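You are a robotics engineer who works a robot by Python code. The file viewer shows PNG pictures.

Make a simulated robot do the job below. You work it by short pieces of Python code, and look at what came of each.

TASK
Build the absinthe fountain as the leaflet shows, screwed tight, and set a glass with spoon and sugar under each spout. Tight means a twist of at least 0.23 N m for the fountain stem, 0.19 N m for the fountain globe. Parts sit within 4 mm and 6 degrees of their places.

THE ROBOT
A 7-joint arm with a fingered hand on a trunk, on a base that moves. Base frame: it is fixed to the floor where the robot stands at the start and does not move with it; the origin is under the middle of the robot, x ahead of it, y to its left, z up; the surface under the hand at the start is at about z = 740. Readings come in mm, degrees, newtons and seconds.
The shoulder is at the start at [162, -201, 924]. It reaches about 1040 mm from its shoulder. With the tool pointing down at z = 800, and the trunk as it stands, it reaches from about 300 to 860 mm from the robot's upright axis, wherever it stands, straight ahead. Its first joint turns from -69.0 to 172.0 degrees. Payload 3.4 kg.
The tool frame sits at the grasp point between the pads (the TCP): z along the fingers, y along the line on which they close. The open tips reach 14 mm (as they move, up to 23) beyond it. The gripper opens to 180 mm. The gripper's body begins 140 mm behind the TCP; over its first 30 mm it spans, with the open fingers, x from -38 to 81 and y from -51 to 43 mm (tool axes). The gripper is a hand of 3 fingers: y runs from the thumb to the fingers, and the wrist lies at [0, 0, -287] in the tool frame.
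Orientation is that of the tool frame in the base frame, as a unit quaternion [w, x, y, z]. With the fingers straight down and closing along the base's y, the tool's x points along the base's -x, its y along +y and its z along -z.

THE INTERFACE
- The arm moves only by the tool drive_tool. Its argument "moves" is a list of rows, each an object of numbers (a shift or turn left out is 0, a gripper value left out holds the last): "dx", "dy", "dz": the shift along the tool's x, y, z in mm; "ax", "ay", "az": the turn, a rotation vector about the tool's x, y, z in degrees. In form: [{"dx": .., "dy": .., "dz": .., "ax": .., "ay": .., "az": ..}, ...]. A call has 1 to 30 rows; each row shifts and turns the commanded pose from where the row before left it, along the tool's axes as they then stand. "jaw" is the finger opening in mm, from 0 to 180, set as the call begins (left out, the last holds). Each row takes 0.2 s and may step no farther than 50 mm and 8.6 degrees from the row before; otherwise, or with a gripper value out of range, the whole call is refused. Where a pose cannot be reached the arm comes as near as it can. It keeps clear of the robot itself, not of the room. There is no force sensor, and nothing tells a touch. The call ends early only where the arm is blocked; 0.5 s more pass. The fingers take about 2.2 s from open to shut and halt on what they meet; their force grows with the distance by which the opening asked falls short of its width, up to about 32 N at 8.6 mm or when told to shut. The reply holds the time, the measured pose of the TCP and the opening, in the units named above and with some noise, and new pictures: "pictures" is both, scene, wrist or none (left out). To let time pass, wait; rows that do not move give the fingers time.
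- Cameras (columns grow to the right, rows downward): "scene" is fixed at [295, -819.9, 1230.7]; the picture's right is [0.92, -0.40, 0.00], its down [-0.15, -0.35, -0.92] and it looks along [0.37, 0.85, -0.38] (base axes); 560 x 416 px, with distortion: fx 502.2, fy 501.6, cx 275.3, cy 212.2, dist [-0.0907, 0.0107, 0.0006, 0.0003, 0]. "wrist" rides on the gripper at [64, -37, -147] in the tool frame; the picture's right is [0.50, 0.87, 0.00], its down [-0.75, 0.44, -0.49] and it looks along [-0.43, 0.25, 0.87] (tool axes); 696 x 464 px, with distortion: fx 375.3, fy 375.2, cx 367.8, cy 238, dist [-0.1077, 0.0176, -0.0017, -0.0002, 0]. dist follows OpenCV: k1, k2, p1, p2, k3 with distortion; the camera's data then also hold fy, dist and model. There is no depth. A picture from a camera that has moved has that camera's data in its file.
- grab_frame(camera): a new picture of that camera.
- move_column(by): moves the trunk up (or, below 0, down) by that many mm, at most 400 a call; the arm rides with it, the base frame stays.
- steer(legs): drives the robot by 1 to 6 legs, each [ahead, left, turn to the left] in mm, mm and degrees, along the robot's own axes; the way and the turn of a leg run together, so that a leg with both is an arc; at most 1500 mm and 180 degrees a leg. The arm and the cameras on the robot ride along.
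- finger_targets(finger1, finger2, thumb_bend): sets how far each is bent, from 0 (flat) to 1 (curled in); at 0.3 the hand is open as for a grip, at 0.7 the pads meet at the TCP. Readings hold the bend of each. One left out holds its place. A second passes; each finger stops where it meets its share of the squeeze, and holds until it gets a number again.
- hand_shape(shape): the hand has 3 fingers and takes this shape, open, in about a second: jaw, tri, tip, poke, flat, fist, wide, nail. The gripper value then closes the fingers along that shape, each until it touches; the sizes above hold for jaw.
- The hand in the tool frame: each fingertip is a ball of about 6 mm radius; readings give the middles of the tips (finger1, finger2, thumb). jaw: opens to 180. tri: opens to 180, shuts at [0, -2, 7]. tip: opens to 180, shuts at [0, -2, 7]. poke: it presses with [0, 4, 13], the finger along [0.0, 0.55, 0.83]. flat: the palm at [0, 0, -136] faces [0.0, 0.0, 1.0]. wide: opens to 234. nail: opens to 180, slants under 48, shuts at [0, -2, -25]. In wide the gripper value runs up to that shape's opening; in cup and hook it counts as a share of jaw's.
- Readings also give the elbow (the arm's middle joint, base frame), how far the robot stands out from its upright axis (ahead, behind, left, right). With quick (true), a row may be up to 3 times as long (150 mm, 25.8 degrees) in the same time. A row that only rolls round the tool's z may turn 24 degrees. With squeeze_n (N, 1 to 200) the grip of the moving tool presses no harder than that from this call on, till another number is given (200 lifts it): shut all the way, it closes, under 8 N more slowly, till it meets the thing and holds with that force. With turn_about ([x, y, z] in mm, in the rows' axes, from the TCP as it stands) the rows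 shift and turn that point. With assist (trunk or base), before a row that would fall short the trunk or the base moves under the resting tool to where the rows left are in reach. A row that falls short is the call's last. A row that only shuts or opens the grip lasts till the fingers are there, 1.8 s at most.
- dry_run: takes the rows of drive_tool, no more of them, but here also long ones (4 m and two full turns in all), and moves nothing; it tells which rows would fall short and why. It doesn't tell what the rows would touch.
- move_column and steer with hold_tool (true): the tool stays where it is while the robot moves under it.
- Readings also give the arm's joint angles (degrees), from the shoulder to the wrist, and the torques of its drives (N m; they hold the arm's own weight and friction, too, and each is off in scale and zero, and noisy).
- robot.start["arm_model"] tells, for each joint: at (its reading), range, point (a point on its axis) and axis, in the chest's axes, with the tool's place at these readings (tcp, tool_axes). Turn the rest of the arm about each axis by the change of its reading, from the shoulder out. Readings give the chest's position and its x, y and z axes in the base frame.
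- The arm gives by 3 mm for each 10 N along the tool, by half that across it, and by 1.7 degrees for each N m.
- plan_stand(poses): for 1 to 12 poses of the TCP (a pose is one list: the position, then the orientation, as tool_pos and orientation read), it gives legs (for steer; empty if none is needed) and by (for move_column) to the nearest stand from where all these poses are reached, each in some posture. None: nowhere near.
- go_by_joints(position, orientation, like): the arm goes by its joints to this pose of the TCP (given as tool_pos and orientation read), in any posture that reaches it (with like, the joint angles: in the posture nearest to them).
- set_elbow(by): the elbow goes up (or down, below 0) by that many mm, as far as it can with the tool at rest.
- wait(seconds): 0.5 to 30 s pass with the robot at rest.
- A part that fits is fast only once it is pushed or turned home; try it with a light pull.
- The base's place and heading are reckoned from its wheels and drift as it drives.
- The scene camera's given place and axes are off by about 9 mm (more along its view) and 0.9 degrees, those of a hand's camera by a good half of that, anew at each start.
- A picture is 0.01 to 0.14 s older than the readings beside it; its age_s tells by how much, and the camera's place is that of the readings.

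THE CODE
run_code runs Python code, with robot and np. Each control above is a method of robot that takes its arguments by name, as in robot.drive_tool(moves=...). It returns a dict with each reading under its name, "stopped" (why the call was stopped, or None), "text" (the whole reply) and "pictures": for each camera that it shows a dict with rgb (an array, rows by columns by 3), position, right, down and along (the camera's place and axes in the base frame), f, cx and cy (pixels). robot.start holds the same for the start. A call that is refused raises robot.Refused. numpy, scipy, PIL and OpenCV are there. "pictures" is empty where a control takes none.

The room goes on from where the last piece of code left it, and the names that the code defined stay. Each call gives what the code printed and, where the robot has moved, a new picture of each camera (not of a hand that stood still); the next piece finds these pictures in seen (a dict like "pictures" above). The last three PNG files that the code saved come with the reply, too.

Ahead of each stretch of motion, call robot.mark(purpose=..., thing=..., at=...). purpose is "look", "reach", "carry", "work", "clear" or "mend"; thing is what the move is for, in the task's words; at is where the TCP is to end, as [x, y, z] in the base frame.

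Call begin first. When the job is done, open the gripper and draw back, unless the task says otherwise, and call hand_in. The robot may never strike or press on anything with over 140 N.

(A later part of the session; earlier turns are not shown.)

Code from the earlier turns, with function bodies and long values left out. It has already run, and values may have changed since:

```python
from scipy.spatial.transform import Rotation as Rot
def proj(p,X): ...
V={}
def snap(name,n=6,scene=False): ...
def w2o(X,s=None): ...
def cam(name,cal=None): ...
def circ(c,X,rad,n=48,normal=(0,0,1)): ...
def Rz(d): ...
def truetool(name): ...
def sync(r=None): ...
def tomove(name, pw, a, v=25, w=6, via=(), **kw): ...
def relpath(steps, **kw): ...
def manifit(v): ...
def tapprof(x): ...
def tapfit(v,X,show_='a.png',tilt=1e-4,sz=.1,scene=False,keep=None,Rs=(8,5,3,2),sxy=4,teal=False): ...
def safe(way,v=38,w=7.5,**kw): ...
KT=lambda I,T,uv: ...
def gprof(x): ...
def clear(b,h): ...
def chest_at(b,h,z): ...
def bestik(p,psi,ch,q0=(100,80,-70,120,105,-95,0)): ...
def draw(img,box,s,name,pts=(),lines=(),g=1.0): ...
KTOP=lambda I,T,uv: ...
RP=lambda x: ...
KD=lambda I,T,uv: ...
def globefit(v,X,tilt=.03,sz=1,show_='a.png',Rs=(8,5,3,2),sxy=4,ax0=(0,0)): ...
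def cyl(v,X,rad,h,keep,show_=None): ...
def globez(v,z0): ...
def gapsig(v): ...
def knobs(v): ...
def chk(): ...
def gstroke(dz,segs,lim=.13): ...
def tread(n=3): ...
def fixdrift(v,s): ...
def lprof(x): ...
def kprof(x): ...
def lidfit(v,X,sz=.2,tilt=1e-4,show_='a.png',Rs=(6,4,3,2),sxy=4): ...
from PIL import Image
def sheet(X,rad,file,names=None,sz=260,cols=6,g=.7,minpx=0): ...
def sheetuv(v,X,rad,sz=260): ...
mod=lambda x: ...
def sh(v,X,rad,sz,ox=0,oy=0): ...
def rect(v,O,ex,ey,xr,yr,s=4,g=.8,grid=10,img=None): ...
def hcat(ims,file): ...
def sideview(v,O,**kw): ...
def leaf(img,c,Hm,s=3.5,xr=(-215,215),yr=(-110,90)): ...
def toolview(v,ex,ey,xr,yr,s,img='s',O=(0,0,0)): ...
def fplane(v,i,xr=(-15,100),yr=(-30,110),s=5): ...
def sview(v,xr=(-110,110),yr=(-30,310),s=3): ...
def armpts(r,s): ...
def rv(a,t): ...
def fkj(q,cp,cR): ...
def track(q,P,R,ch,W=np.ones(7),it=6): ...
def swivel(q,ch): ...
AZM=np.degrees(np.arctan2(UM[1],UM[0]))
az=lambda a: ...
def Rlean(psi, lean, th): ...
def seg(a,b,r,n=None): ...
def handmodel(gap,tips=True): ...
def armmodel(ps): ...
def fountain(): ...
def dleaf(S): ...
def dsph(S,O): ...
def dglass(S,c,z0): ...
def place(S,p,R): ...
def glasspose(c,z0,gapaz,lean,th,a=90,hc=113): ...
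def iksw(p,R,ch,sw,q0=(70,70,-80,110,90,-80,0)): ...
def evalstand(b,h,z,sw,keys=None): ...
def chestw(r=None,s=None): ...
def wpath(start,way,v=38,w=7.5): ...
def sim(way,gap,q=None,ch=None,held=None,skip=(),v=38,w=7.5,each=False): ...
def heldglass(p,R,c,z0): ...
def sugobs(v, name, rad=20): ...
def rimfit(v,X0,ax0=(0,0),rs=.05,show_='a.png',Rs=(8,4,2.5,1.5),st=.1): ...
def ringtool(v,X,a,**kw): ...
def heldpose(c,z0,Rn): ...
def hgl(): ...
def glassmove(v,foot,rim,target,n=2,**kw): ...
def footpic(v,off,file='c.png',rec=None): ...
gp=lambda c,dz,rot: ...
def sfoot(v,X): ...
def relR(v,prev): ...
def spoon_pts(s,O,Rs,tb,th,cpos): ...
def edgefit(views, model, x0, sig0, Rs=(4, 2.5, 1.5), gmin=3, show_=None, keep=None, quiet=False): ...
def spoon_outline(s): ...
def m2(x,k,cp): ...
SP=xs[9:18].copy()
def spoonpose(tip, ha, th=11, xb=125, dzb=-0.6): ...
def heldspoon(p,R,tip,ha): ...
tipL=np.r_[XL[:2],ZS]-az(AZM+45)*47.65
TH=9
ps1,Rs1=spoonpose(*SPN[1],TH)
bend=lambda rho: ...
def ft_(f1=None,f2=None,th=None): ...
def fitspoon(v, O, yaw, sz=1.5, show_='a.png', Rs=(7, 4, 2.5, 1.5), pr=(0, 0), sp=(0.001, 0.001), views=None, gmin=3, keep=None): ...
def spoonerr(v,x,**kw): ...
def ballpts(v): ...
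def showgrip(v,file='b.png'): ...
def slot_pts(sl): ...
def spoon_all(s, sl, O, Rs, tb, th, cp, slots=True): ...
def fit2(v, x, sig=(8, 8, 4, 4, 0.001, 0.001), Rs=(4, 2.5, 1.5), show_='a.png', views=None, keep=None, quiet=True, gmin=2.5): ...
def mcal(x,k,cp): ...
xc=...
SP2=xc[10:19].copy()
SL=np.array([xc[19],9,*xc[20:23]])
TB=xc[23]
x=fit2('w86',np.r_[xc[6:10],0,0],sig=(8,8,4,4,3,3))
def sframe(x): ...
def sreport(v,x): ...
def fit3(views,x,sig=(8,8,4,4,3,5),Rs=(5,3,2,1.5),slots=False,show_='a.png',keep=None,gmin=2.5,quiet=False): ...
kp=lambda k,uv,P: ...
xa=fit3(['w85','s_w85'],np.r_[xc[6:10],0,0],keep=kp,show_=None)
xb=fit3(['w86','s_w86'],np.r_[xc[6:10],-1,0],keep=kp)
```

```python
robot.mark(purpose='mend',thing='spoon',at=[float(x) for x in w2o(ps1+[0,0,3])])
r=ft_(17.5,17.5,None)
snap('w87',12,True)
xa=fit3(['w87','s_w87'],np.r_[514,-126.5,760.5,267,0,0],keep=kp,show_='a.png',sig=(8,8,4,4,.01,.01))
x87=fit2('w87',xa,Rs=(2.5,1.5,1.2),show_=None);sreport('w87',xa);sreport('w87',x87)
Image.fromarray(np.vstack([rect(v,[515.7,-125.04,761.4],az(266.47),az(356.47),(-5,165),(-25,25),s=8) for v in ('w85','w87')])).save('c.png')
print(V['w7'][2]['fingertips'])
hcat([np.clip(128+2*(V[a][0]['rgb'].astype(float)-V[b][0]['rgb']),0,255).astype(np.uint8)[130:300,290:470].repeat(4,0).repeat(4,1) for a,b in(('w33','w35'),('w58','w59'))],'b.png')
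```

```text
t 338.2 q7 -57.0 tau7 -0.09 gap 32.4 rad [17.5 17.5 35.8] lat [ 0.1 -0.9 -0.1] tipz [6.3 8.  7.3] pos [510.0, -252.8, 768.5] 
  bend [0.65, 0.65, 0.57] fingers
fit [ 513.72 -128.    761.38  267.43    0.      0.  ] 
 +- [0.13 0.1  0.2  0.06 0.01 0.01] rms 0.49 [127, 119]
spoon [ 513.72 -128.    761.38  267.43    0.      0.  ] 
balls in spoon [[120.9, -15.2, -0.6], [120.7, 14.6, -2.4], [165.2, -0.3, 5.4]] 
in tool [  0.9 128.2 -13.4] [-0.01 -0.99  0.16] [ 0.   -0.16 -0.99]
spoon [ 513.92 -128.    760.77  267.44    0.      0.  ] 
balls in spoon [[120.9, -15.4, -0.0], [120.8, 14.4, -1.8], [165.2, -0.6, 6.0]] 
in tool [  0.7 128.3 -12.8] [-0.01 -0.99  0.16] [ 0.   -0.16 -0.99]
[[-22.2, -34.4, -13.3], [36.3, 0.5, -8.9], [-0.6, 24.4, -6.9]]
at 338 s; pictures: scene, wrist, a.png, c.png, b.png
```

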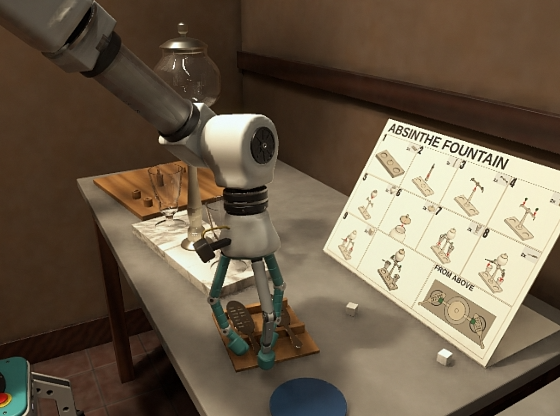

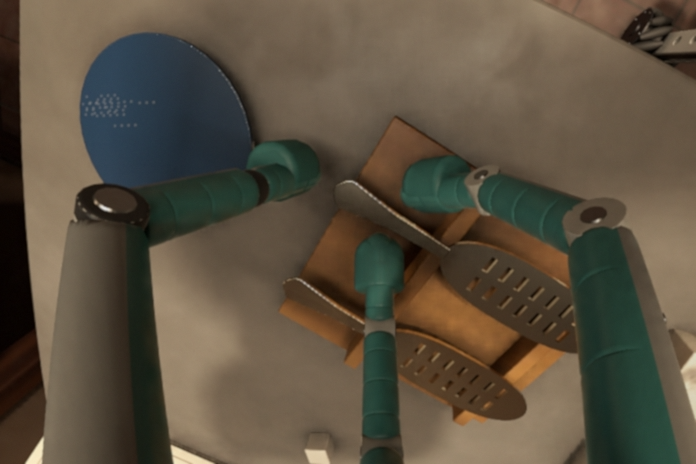

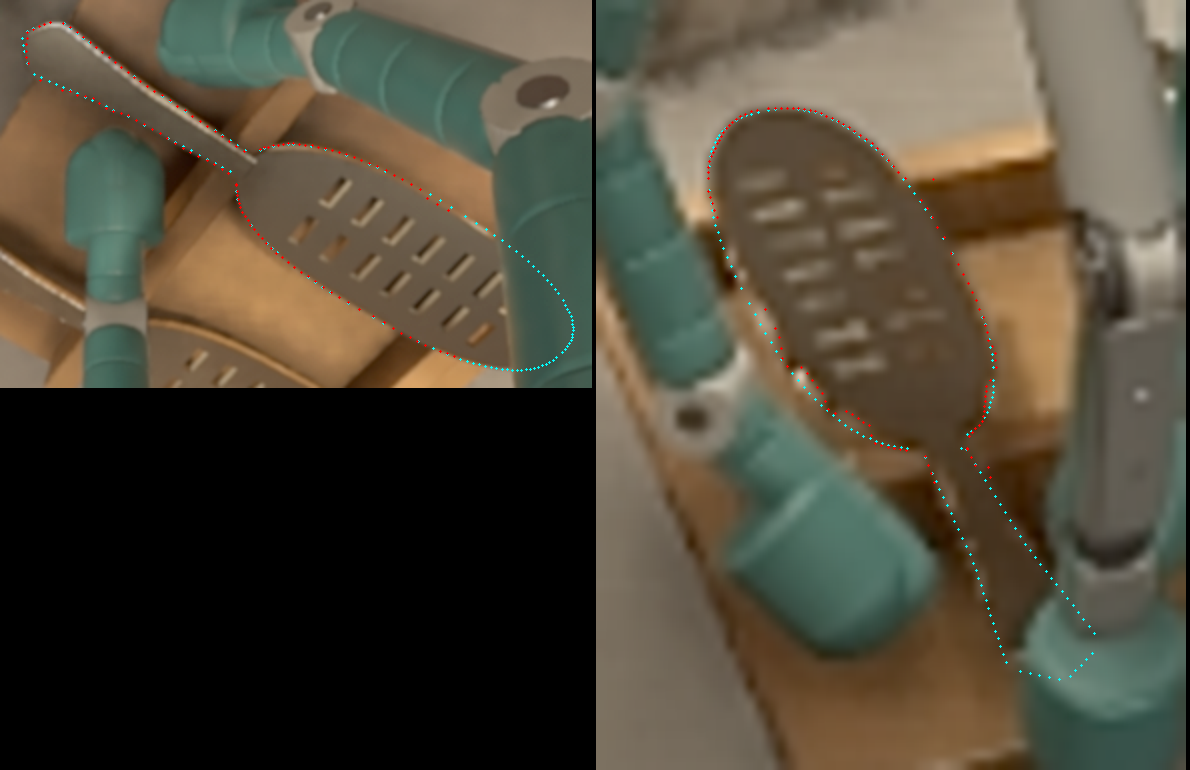

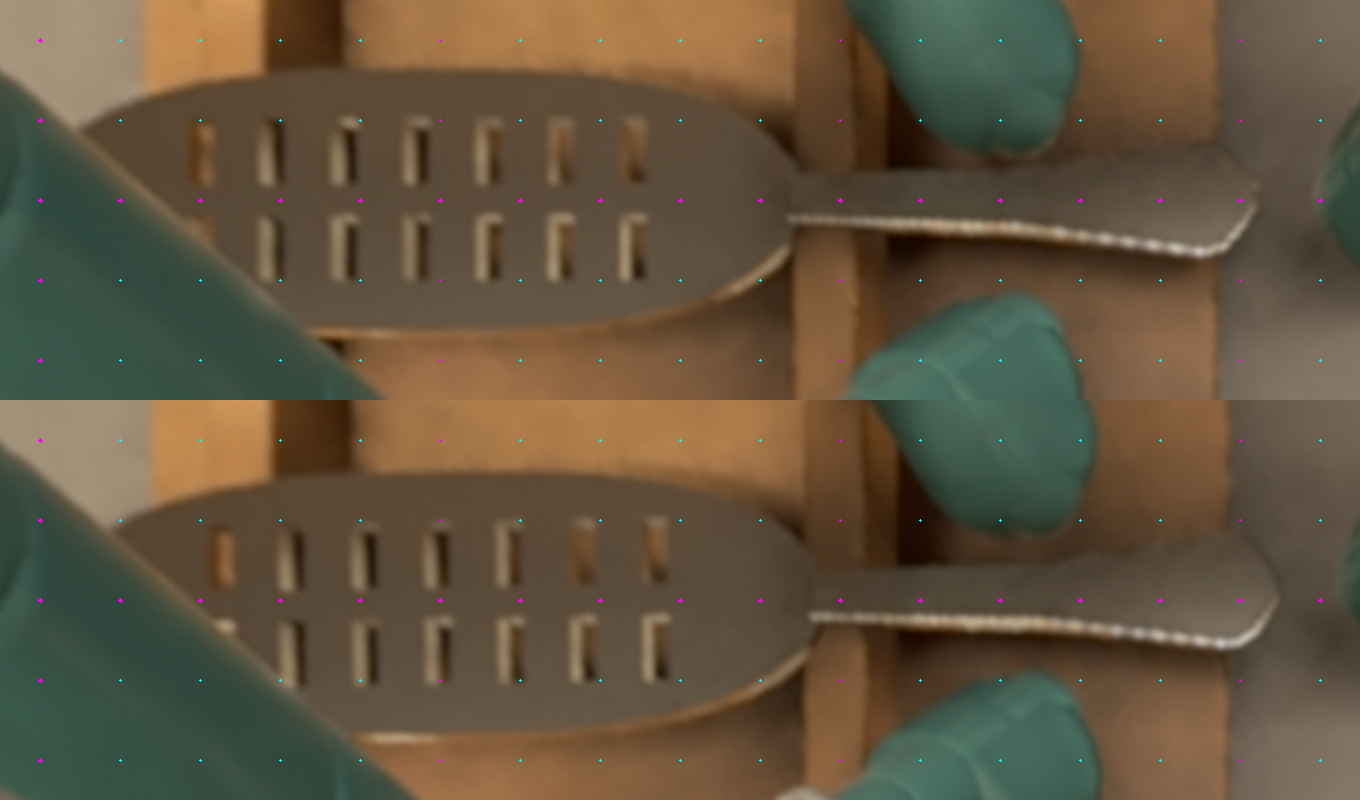

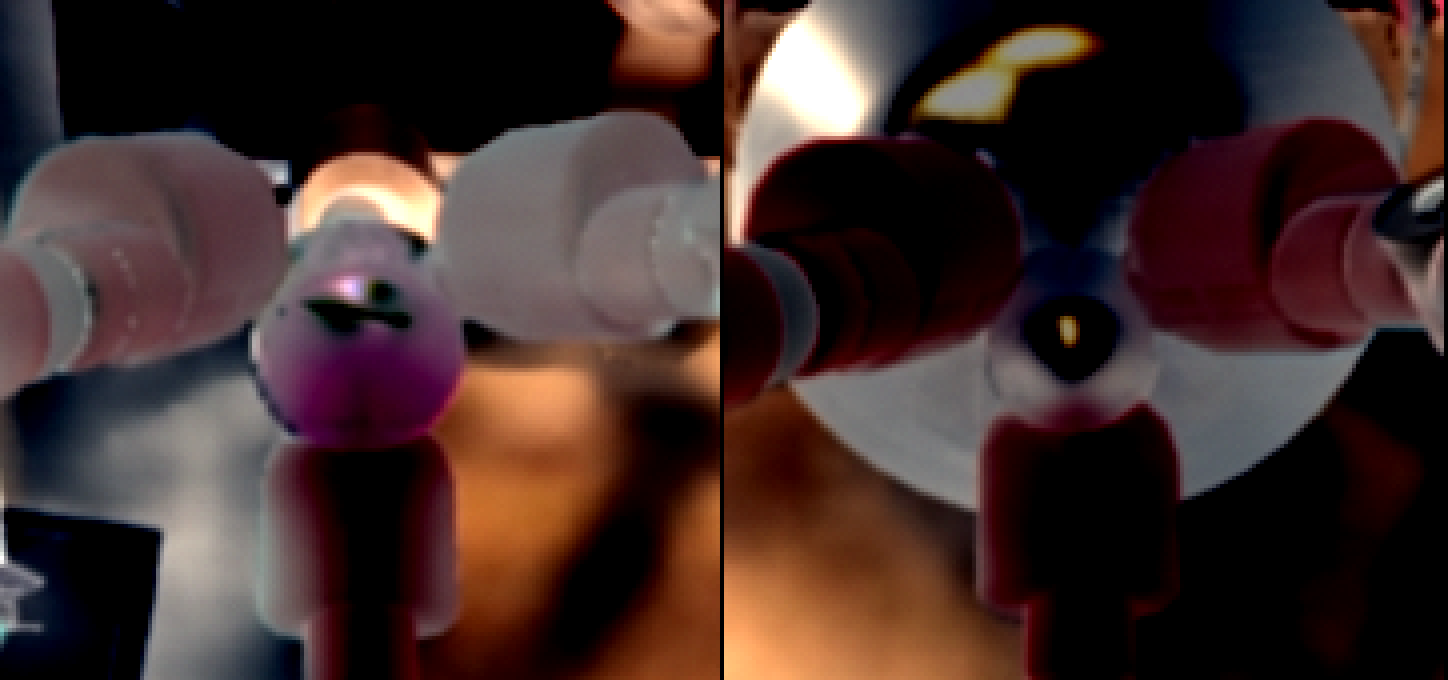

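```python
r=relpath([([.3,0,2.1],1)])
snap('w88',12,True)
x88=fit2('w88',x87,Rs=(4,2.5,1.5,1.2),show_=None);sreport('w88',x88)
xa=fit3(['w88','s_w88'],x88,keep=kp,show_=None,sig=(8,8,4,4,.01,.01),quiet=True);sreport('w88',xa);
```

```text
t 338.9 world [ 508.69 -255.    770.1 ] err [-0.03  1.3  -1.05] psi 3.1 roterr [ 0.26 -0.12 -0.11] gap 32.4 
  q [65.7, 52.6, -110.7, 71.2, 76.5, -52.1, -56.9] tau [20.12, 5.43, 6.13, -0.53, -0.52, -0.26, -0.1] elbow [220.5, -219.0, 1289.2] 
  tips [[15.1, 8.8, 6.3], [-14.7, 9.5, 8.0], [-0.1, -35.8, 7.3]] 
  dF [-0.23 -0.76 -0.77  0.16 -0.29  0.04]
spoon [ 514.57 -126.91  760.45  267.35    0.      0.  ] 
balls in spoon [[120.4, -15.0, 2.0], [120.2, 14.8, 0.3], [164.7, -0.1, 8.1]] 
in tool [  1.  128.1 -10.6] [-0.01 -0.99  0.16] [ 0.   -0.16 -0.99]
spoon [ 514.39 -126.88  760.71  267.39    0.      0.  ] 
balls in spoon [[120.4, -14.9, 1.8], [120.2, 14.9, -0.0], [164.7, -0.1, 7.8]] 
in tool [  1.2 128.1 -10.8] [-0.01 -0.99  0.16] [ 0.   -0.16 -0.99]
at 339 s; pictures: scene, wrist
```

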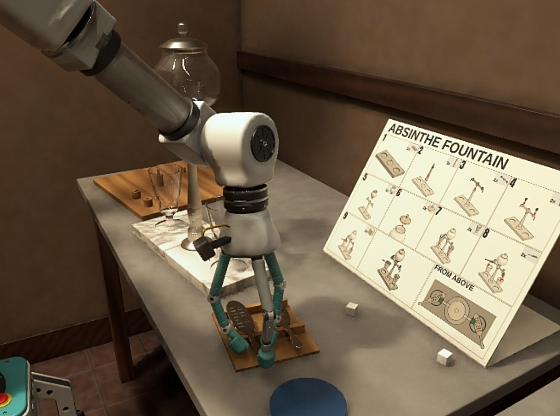

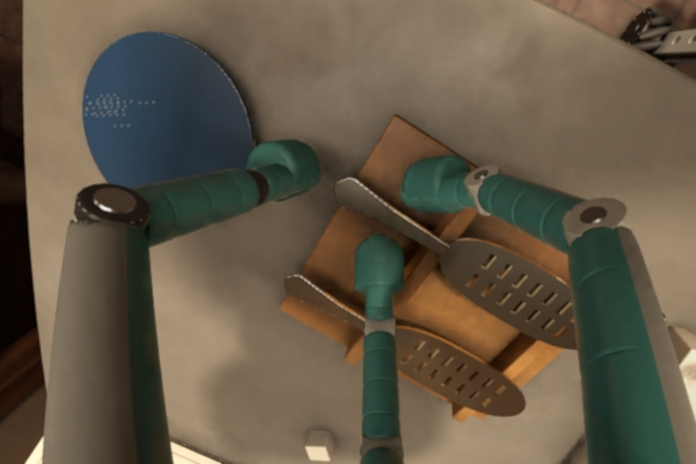

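```python
r=ft_(9.8,9.8,None)
snap('w89',12,True)
xa=fit3(['w89','s_w89'],x88,keep=kp,show_='a.png');sreport('w89',xa)
Image.fromarray(np.vstack([rect(v,x88[:3]+[0,0,1.3],az(x88[3]),az(x88[3]+90),(-5,165),(-25,25),s=8) for v in ('w88','w89')])).save('c.png')
hcat([draw(V[v][0]['rgb'],(215,290,285,365),10,None,g=.7) for v in('s_w88','s_w89')],'b.png')
```

```text
t 340.0 q7 -56.9 tau7 -0.05 gap 26.9 rad [11.  11.3 35.8] lat [-0.6 -0.3 -0.1] tipz [7.8 8.4 7.3] pos [511.8, -252.3, 772.4] 
  bend [0.68, 0.68, 0.57] fingers
fit [ 514.65 -129.08  760.67  267.25   -0.34    0.6 ] 
 +- [0.14 0.12 0.25 0.11 0.29 0.53] rms 0.32 [114, 79]
spoon [ 514.65 -129.08  760.67  267.25   -0.34    0.6 ] 
balls in spoon [[122.2, -9.4, 0.4], [121.5, 10.0, -0.5], [162.5, 0.4, 7.0]] 
in tool [  1.1 125.9 -10.3] [-0.01 -0.99  0.15] [ 0.01 -0.15 -0.99]
at 340 s; pictures: scene, wrist, a.png, c.png, b.png
```

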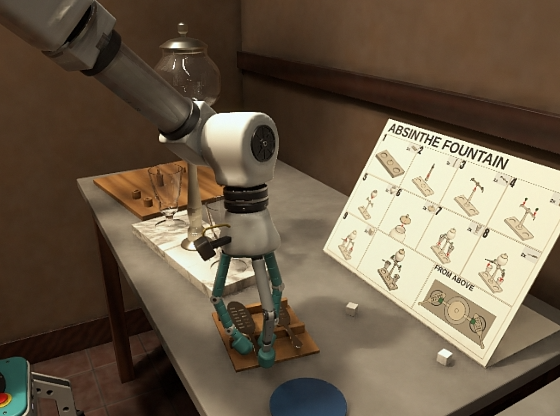

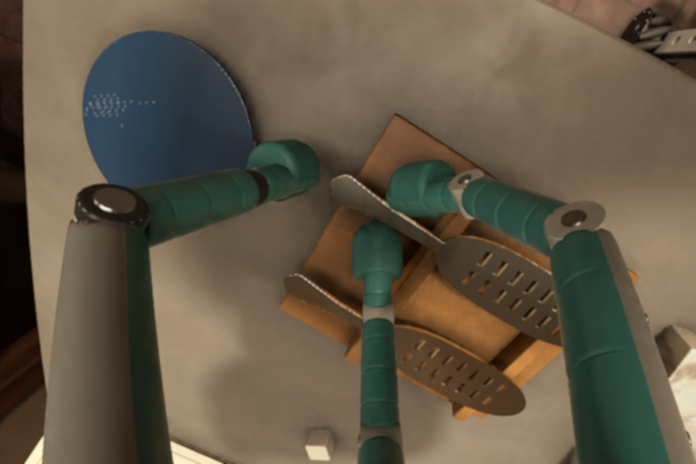

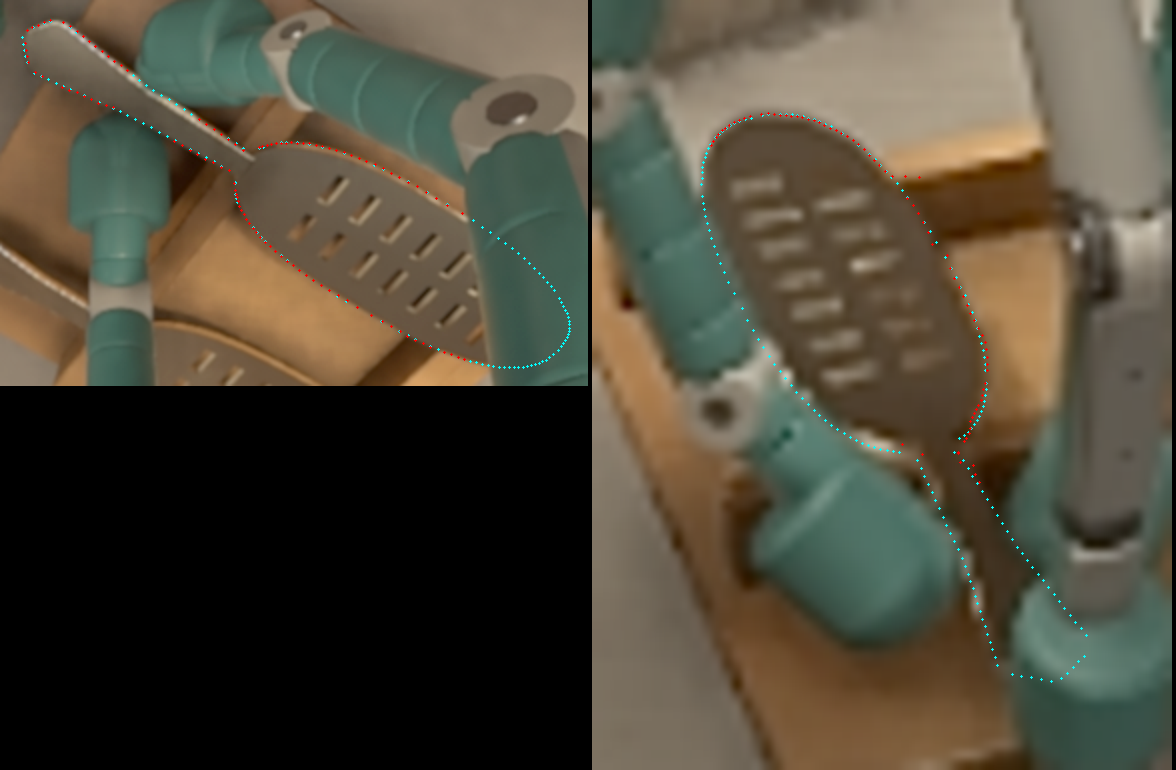

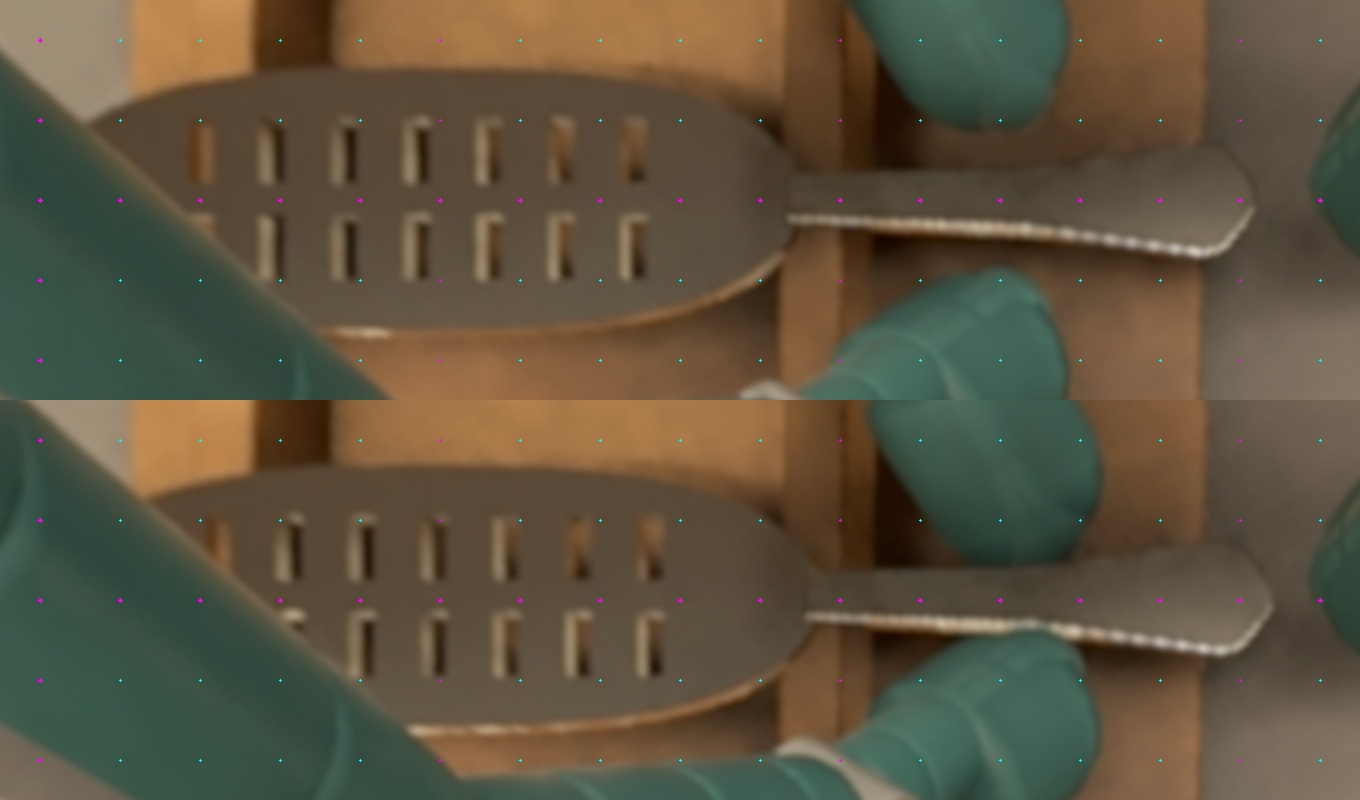

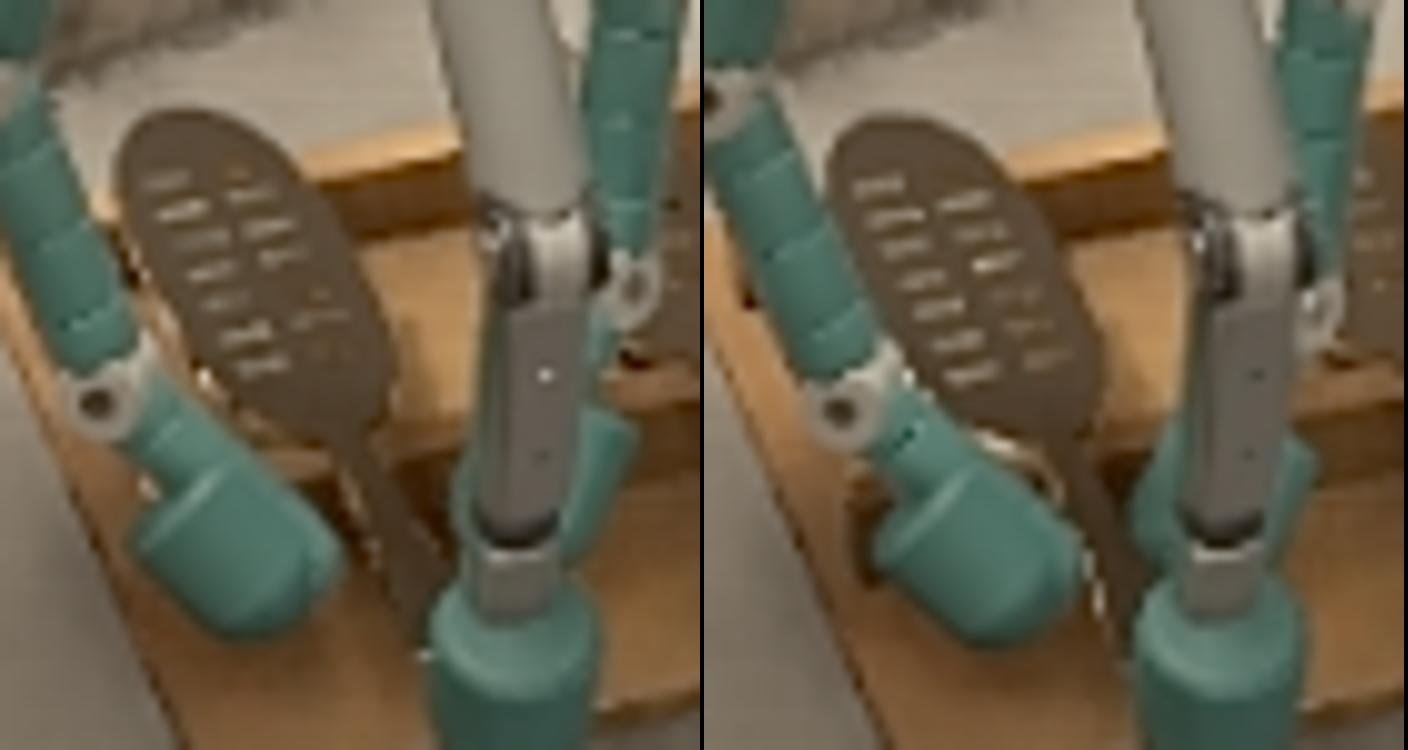

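```python
r=ft_(None,None,29.0)
snap('w90',12,True)
xb=fit3(['w90','s_w90'],xa,keep=kp,show_='a.png');sreport('w90',xb)
Image.fromarray(np.vstack([rect(v,x88[:3]+[0,0,1.3],az(x88[3]),az(x88[3]+90),(-5,175),(-25,25),s=8) for v in ('w89','w90')])).save('c.png')
hcat([draw(V[v][0]['rgb'],(215,290,285,365),10,None,g=.7) for v in('s_w89','s_w90')],'b.png')
```

```text
t 340.9 q7 -56.9 tau7 -0.08 gap 23.8 rad [11.8 12.  30.8] lat [ 0.5 -0.1  0.1] tipz [6.9 6.4 6.9] pos [511.8, -252.4, 772.3] 
  bend [0.68, 0.68, 0.59] fingers
fit [ 514.73 -127.73  760.73  267.4    -0.11    0.88] 
 +- [0.14 0.16 0.26 0.11 0.28 0.61] rms 0.29 [111, 77]
spoon [ 514.73 -127.73  760.73  267.4    -0.11    0.88] 
balls in spoon [[122.2, -10.0, 1.5], [122.5, 10.3, 1.7], [158.9, -0.3, 7.1]] 
in tool [  1.  127.3 -10.7] [-0.01 -0.99  0.15] [ 0.02 -0.15 -0.99]
at 341 s; pictures: scene, wrist, a.png, c.png, b.png
```

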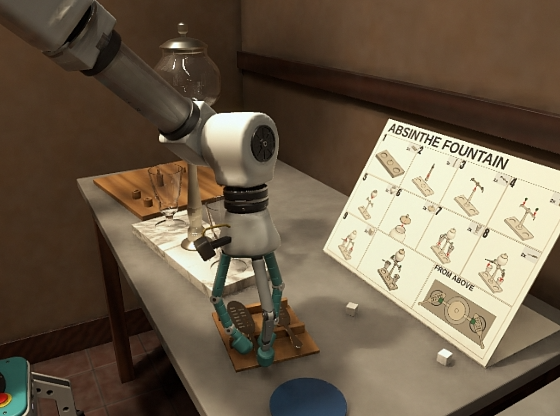

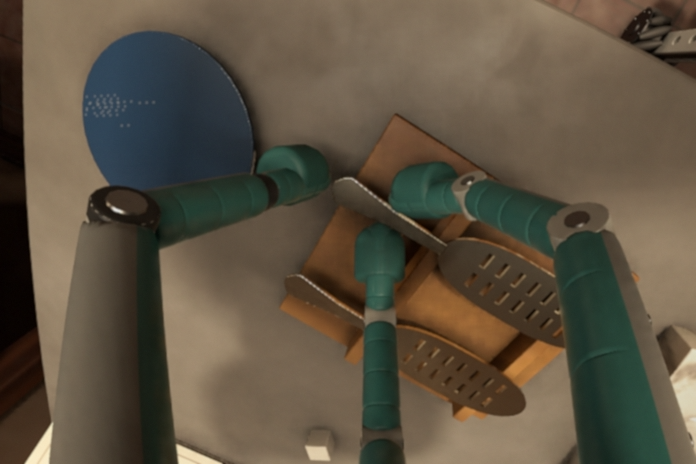

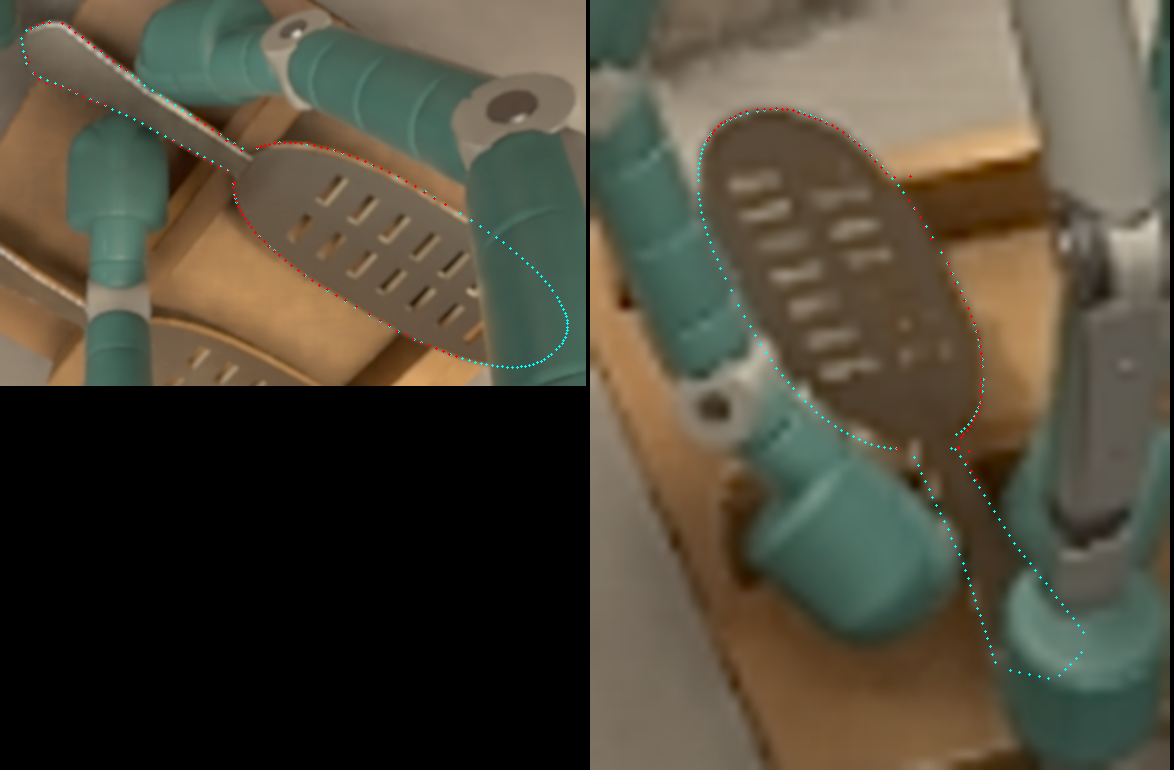

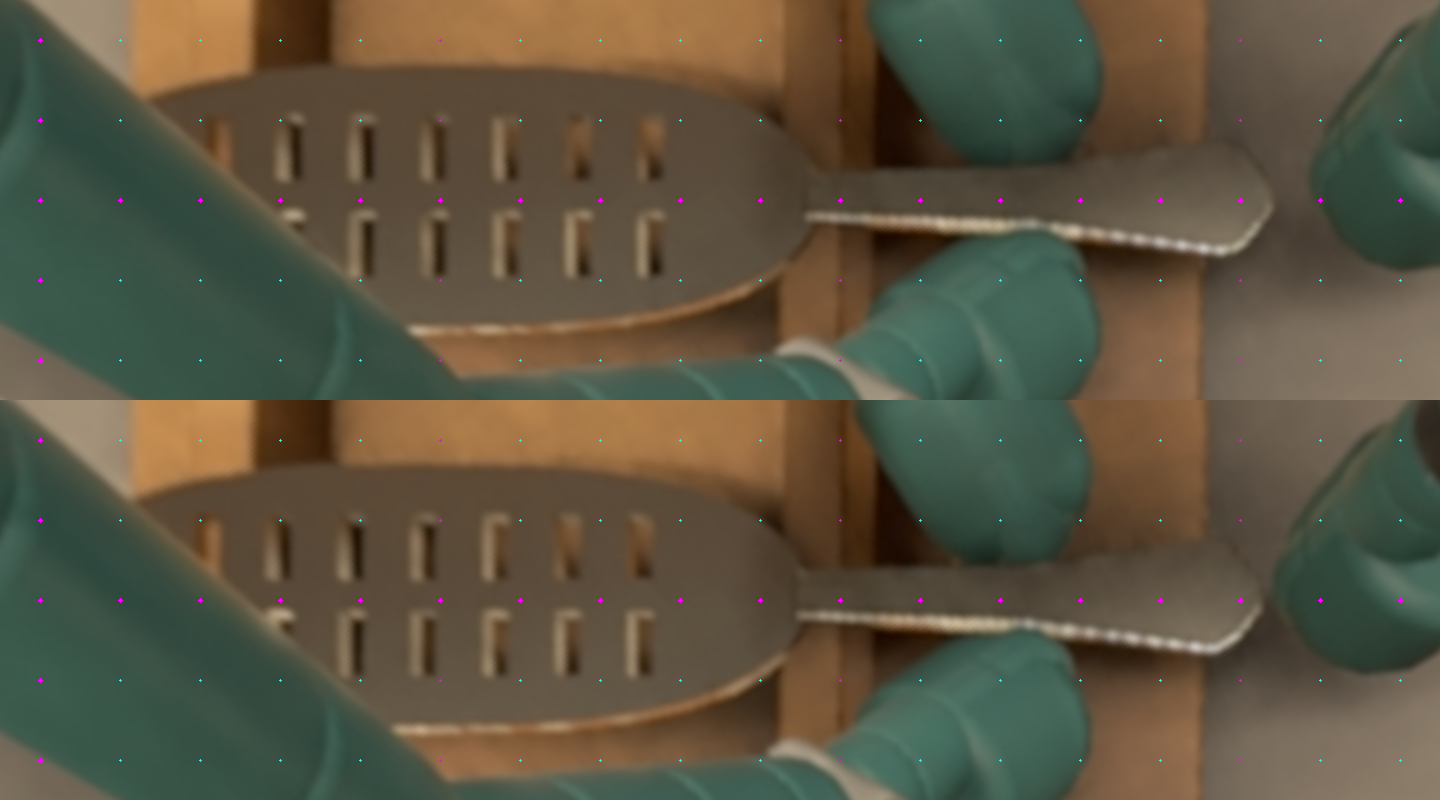

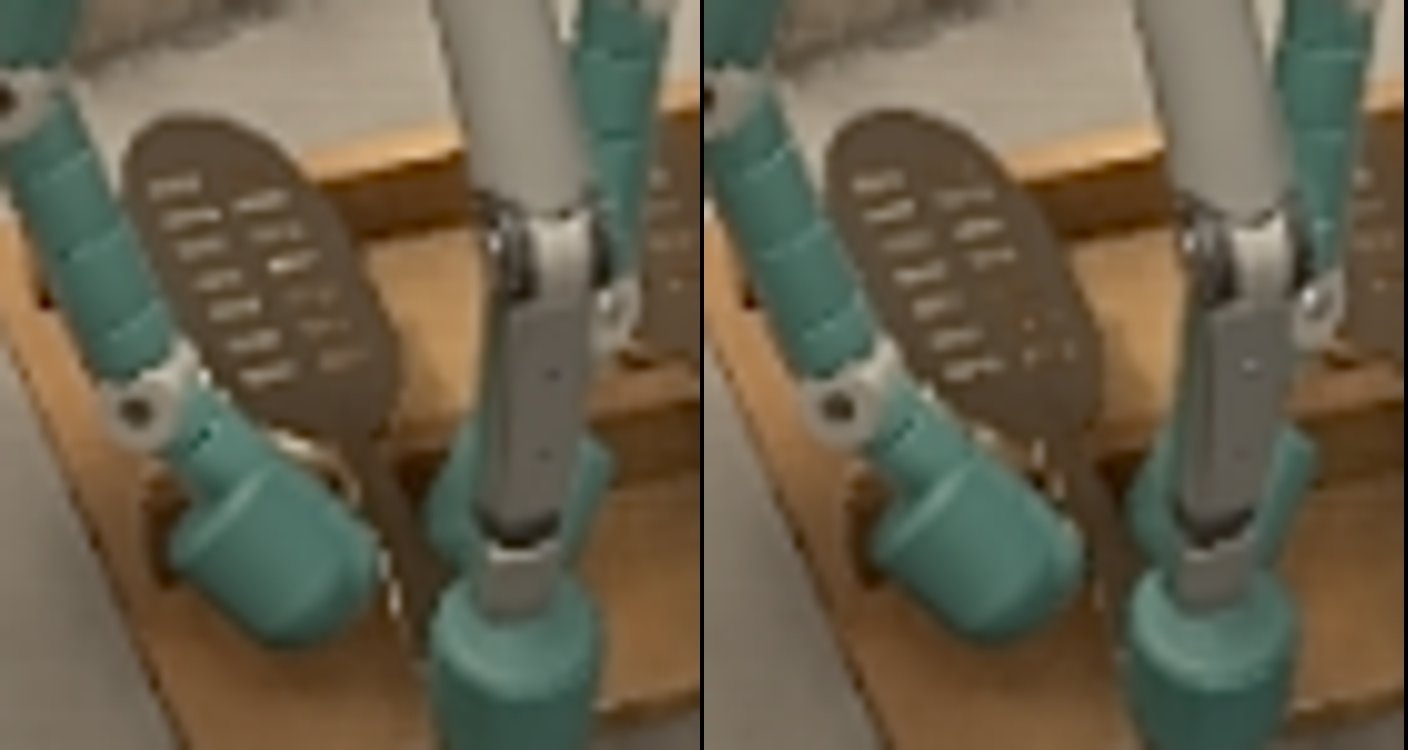

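```python
pSL,RSL=spoonpose(tipL,AZM+45,TH)
robot.mark(purpose='carry',thing='spoon',at=[float(x) for x in w2o(pSL)])
Os,Ms=sreport('w90',xb)
def spoonguess(v):
    p,R=truetool(v);M=R@Ms;e=Rot.from_matrix(M).as_euler('ZXY',degrees=True);return np.r_[p+R@Os,e[0]%360,e[2],e[1]]
print(spoonguess('w90'),xb)
r=relpath([([0,0,5],1),([0,0,7],1)])
snap('w91',12,True)
kp2=lambda k,uv,P:(uv[:,0]<550) if k[0][0]=='w' else ((P-P[0])[:,:2]**2).sum(1)<115**2
xb=fit3(['w91','s_w91'],spoonguess('w91'),keep=kp2,show_='a.png');O2,M2=sreport('w91',xb);print(Rot.from_matrix(Ms.T@M2).as_rotvec(degrees=True))
hcat([draw(V[v][0]['rgb'],(310,150,580,350),3,None,g=.7) for v in('w90','w91')],'b.png')
```

```text
spoon [ 514.73 -127.73  760.73  267.4    -0.11    0.88] 
balls in spoon [[122.2, -10.0, 1.5], [122.5, 10.3, 1.7], [158.9, -0.3, 7.1]] 
in tool [  1.  127.3 -10.7] [-0.01 -0.99  0.15] [ 0.02 -0.15 -0.99]
[ 514.73 -127.73  760.73  267.4    -0.11    0.88] [ 514.73 -127.73  760.73  267.4    -0.11    0.88]
t 341.8 world [ 508.85 -256.48  781.99] err [ 0.12 -0.18 -1.16] psi 3.1 roterr [ 0.36 -0.23 -0.09] gap 23.9 
  q [66.8, 54.1, -110.4, 73.4, 75.9, -53.2, -56.3] tau [20.07, 5.99, 6.55, -0.53, -0.55, -0.26, -0.09] elbow [220.2, -225.1, 1297.2] 
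  tips [[10.0, 6.3, 6.9], [-10.3, 6.1, 6.4], [0.1, -30.8, 6.9]] 
  dF [-1.1   0.58 -0.23 -0.32 -0.4   0.06]
fit [ 511.18 -129.31  774.53  269.17    1.27   -7.1 ] 
 +- [0.21 0.16 0.32 0.16 0.29 0.7 ] rms 0.90 [99, 72]
spoon [ 511.18 -129.31  774.53  269.17    1.27   -7.1 ] 
balls in spoon [[121.7, -10.1, 1.1], [122.5, 9.9, 4.1], [158.5, -2.5, 8.8]] 
in tool [  4.5 126.7 -12.8] [-0.04 -0.98  0.18] [-0.13 -0.17 -0.98]
[-8.09  1.39  1.69]
at 342 s; pictures: scene, wrist, a.png, b.png
```

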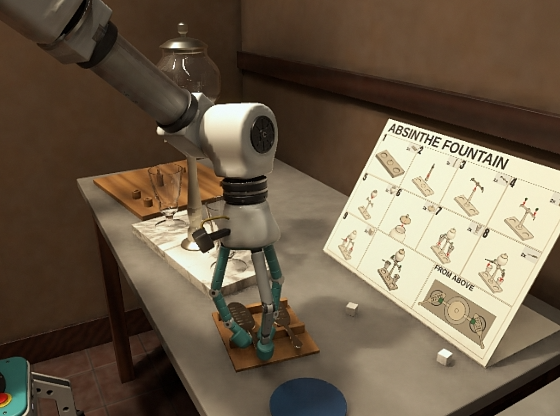

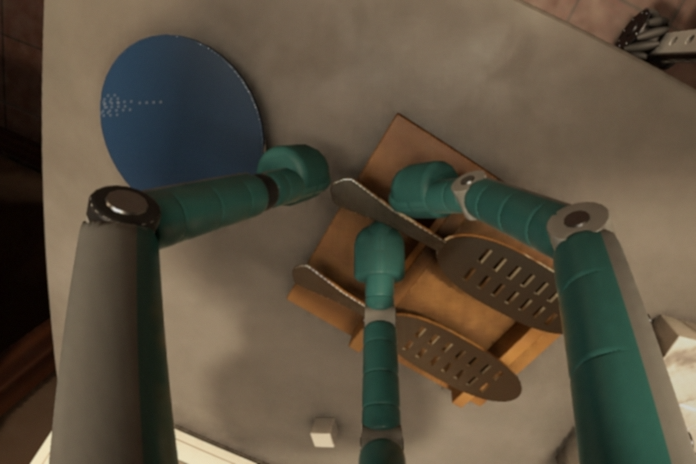

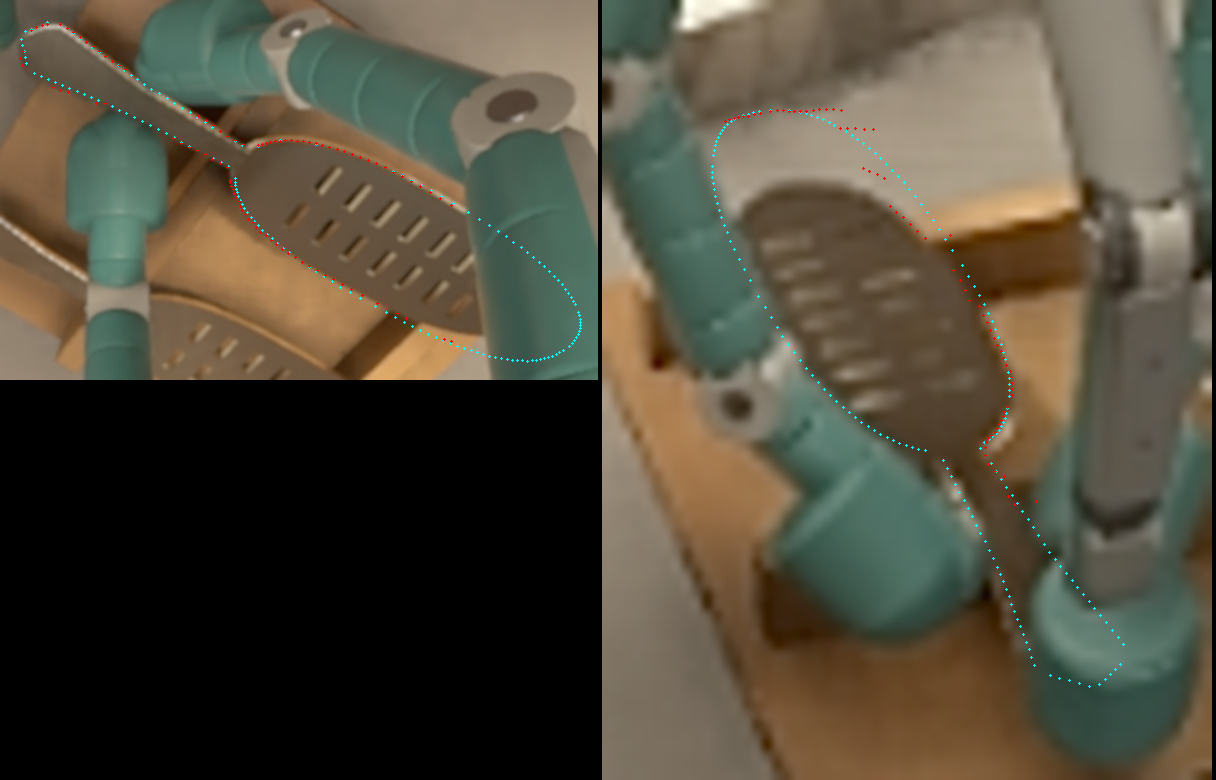

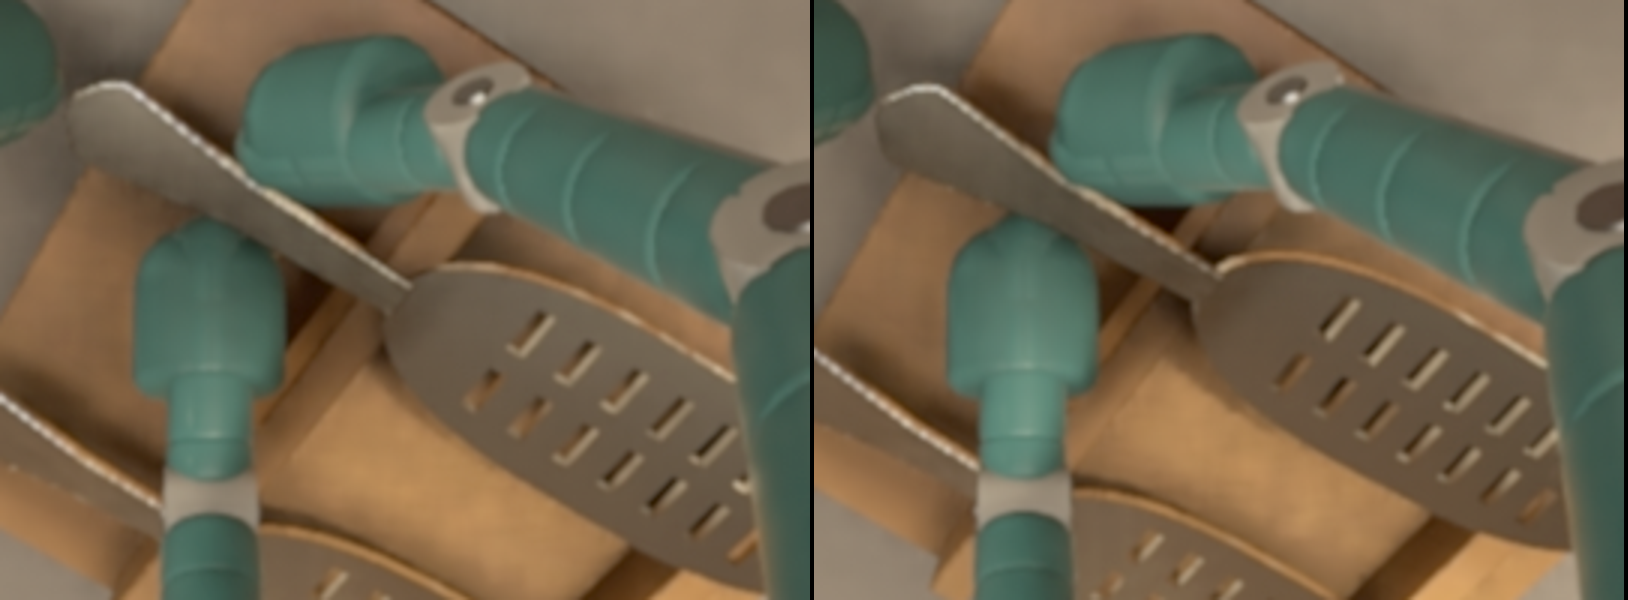

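```python
xb=fit3(['w91','s_w91'],[514,-128,762,267.5,-5,-6],keep=kp2,show_=None,sig=(8,8,8,4,6,12),Rs=(6,4,3,2,1.5))
xb=fit3(['w91','s_w91'],xb,keep=kp2,show_='a.png',sig=(8,8,8,4,6,12),Rs=(2,1.5));O2,M2=sreport('w91',xb);print(Rot.from_matrix(Ms.T@M2).as_rotvec(degrees=True))
hcat([draw(V[v][0]['rgb'],(215,285,285,365),10,None,g=.7) for v in('s_w90','s_w91')],'b.png')
```

```text
fit [ 515.97 -131.31  760.35  264.71   -8.52   -6.43] 
 +- [0.13 0.22 0.26 0.21 0.24 0.53] rms 0.50 [116, 77]
fit [ 515.98 -131.33  760.36  264.7    -8.53   -6.44] 
 +- [0.13 0.22 0.26 0.21 0.24 0.53] rms 0.50 [116, 77]
spoon [ 515.98 -131.33  760.36  264.7    -8.53   -6.44] 
balls in spoon [[121.2, -7.2, -4.9], [120.9, 12.9, -2.1], [158.0, 3.3, -3.3]] 
in tool [ -0.4 127.2   1.5] [ 0.02 -1.    0.01] [-0.12 -0.01 -0.99]
[-7.61 -8.17 -2.13]
at 342 s; pictures: a.png, b.png
```

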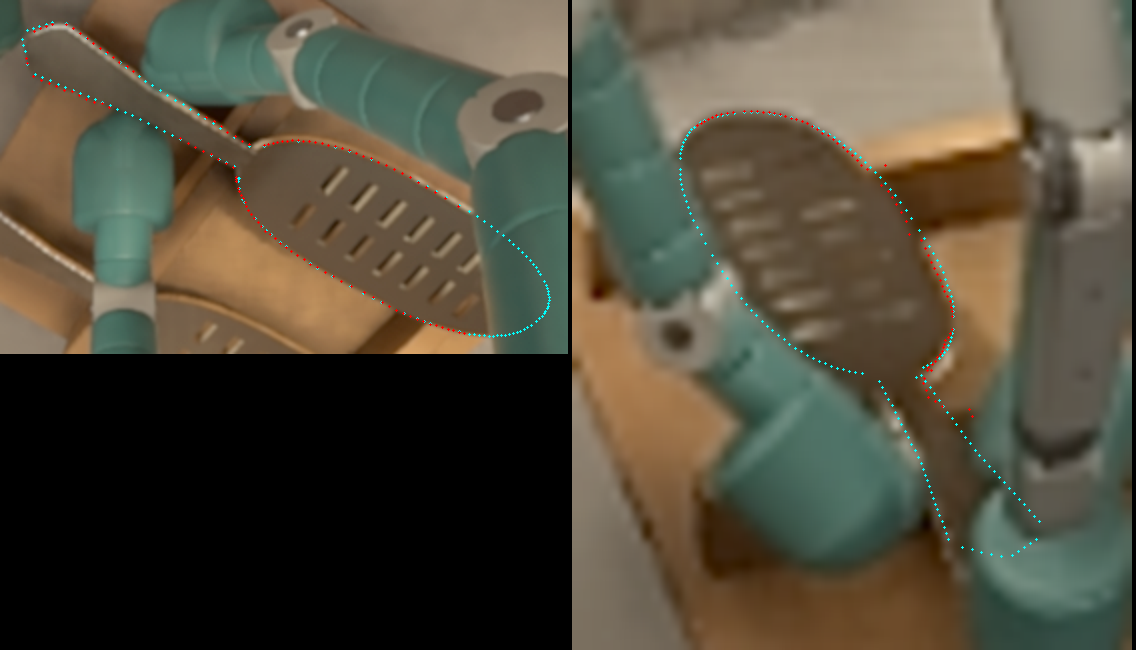

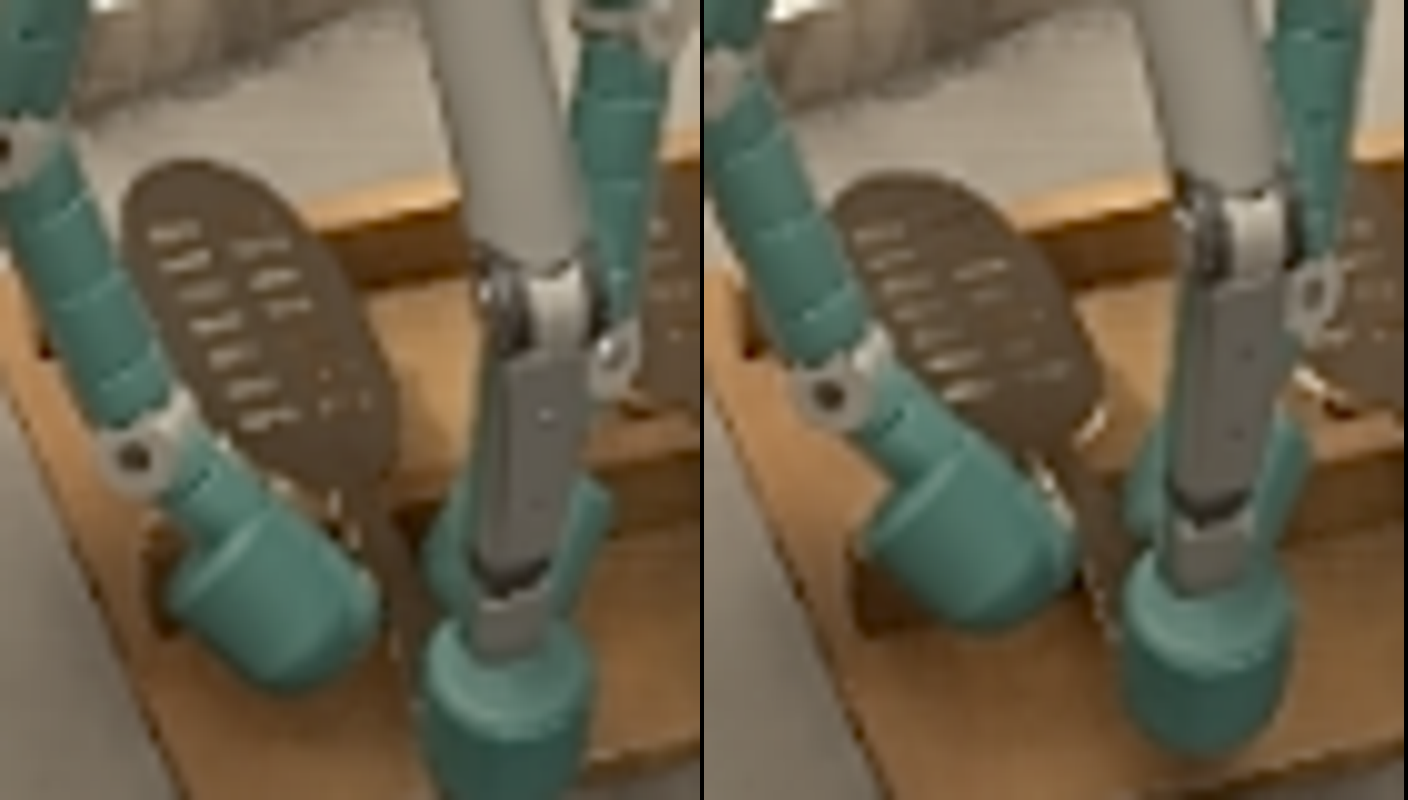

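```python
def sov(v,x,s=22):
    c=cam('s_'+v);p,R=truetool(v);t=np.array(V[v][2]['fingertips']);t[:,2]=7;B=t@R.T+p;O,M=sframe(x)
    P,N=spoon_all(SP2,SL,O,M,TB,TB,c['position'],False);u=proj(c,B[0])[0].astype(int)
    return draw(c['rgb'],(u[0]-18,u[1]-18,u[0]+18,u[1]+18),s,None,lines=[circ(c,B[0],6,normal=B[0]-c['position'])],pts=list(proj(c,P)),g=.6)
hcat([sov('w88',x88),sov('w85',np.r_[xc[6:10],0,0])],'a.png')
ims=[]
for v in ['w0','w73','w62','w88','w86']:
    c=cam(v);p,R=truetool(v);t=np.array(V[v][2]['fingertips']);t[:,2]=7;B=t@R.T+p;row=[]
    for b in B:
        u=proj(c,b)[0].astype(int);row.append(draw(c['rgb'],(u[0]-26,u[1]-26,u[0]+26,u[1]+26),6,None,lines=[circ(c,b,6,normal=b-c['position'])],g=.6))
    ims.append(np.vstack(row))
hcat(ims,'b.png')
```

```text
at 342 s; pictures: a.png, b.png
```

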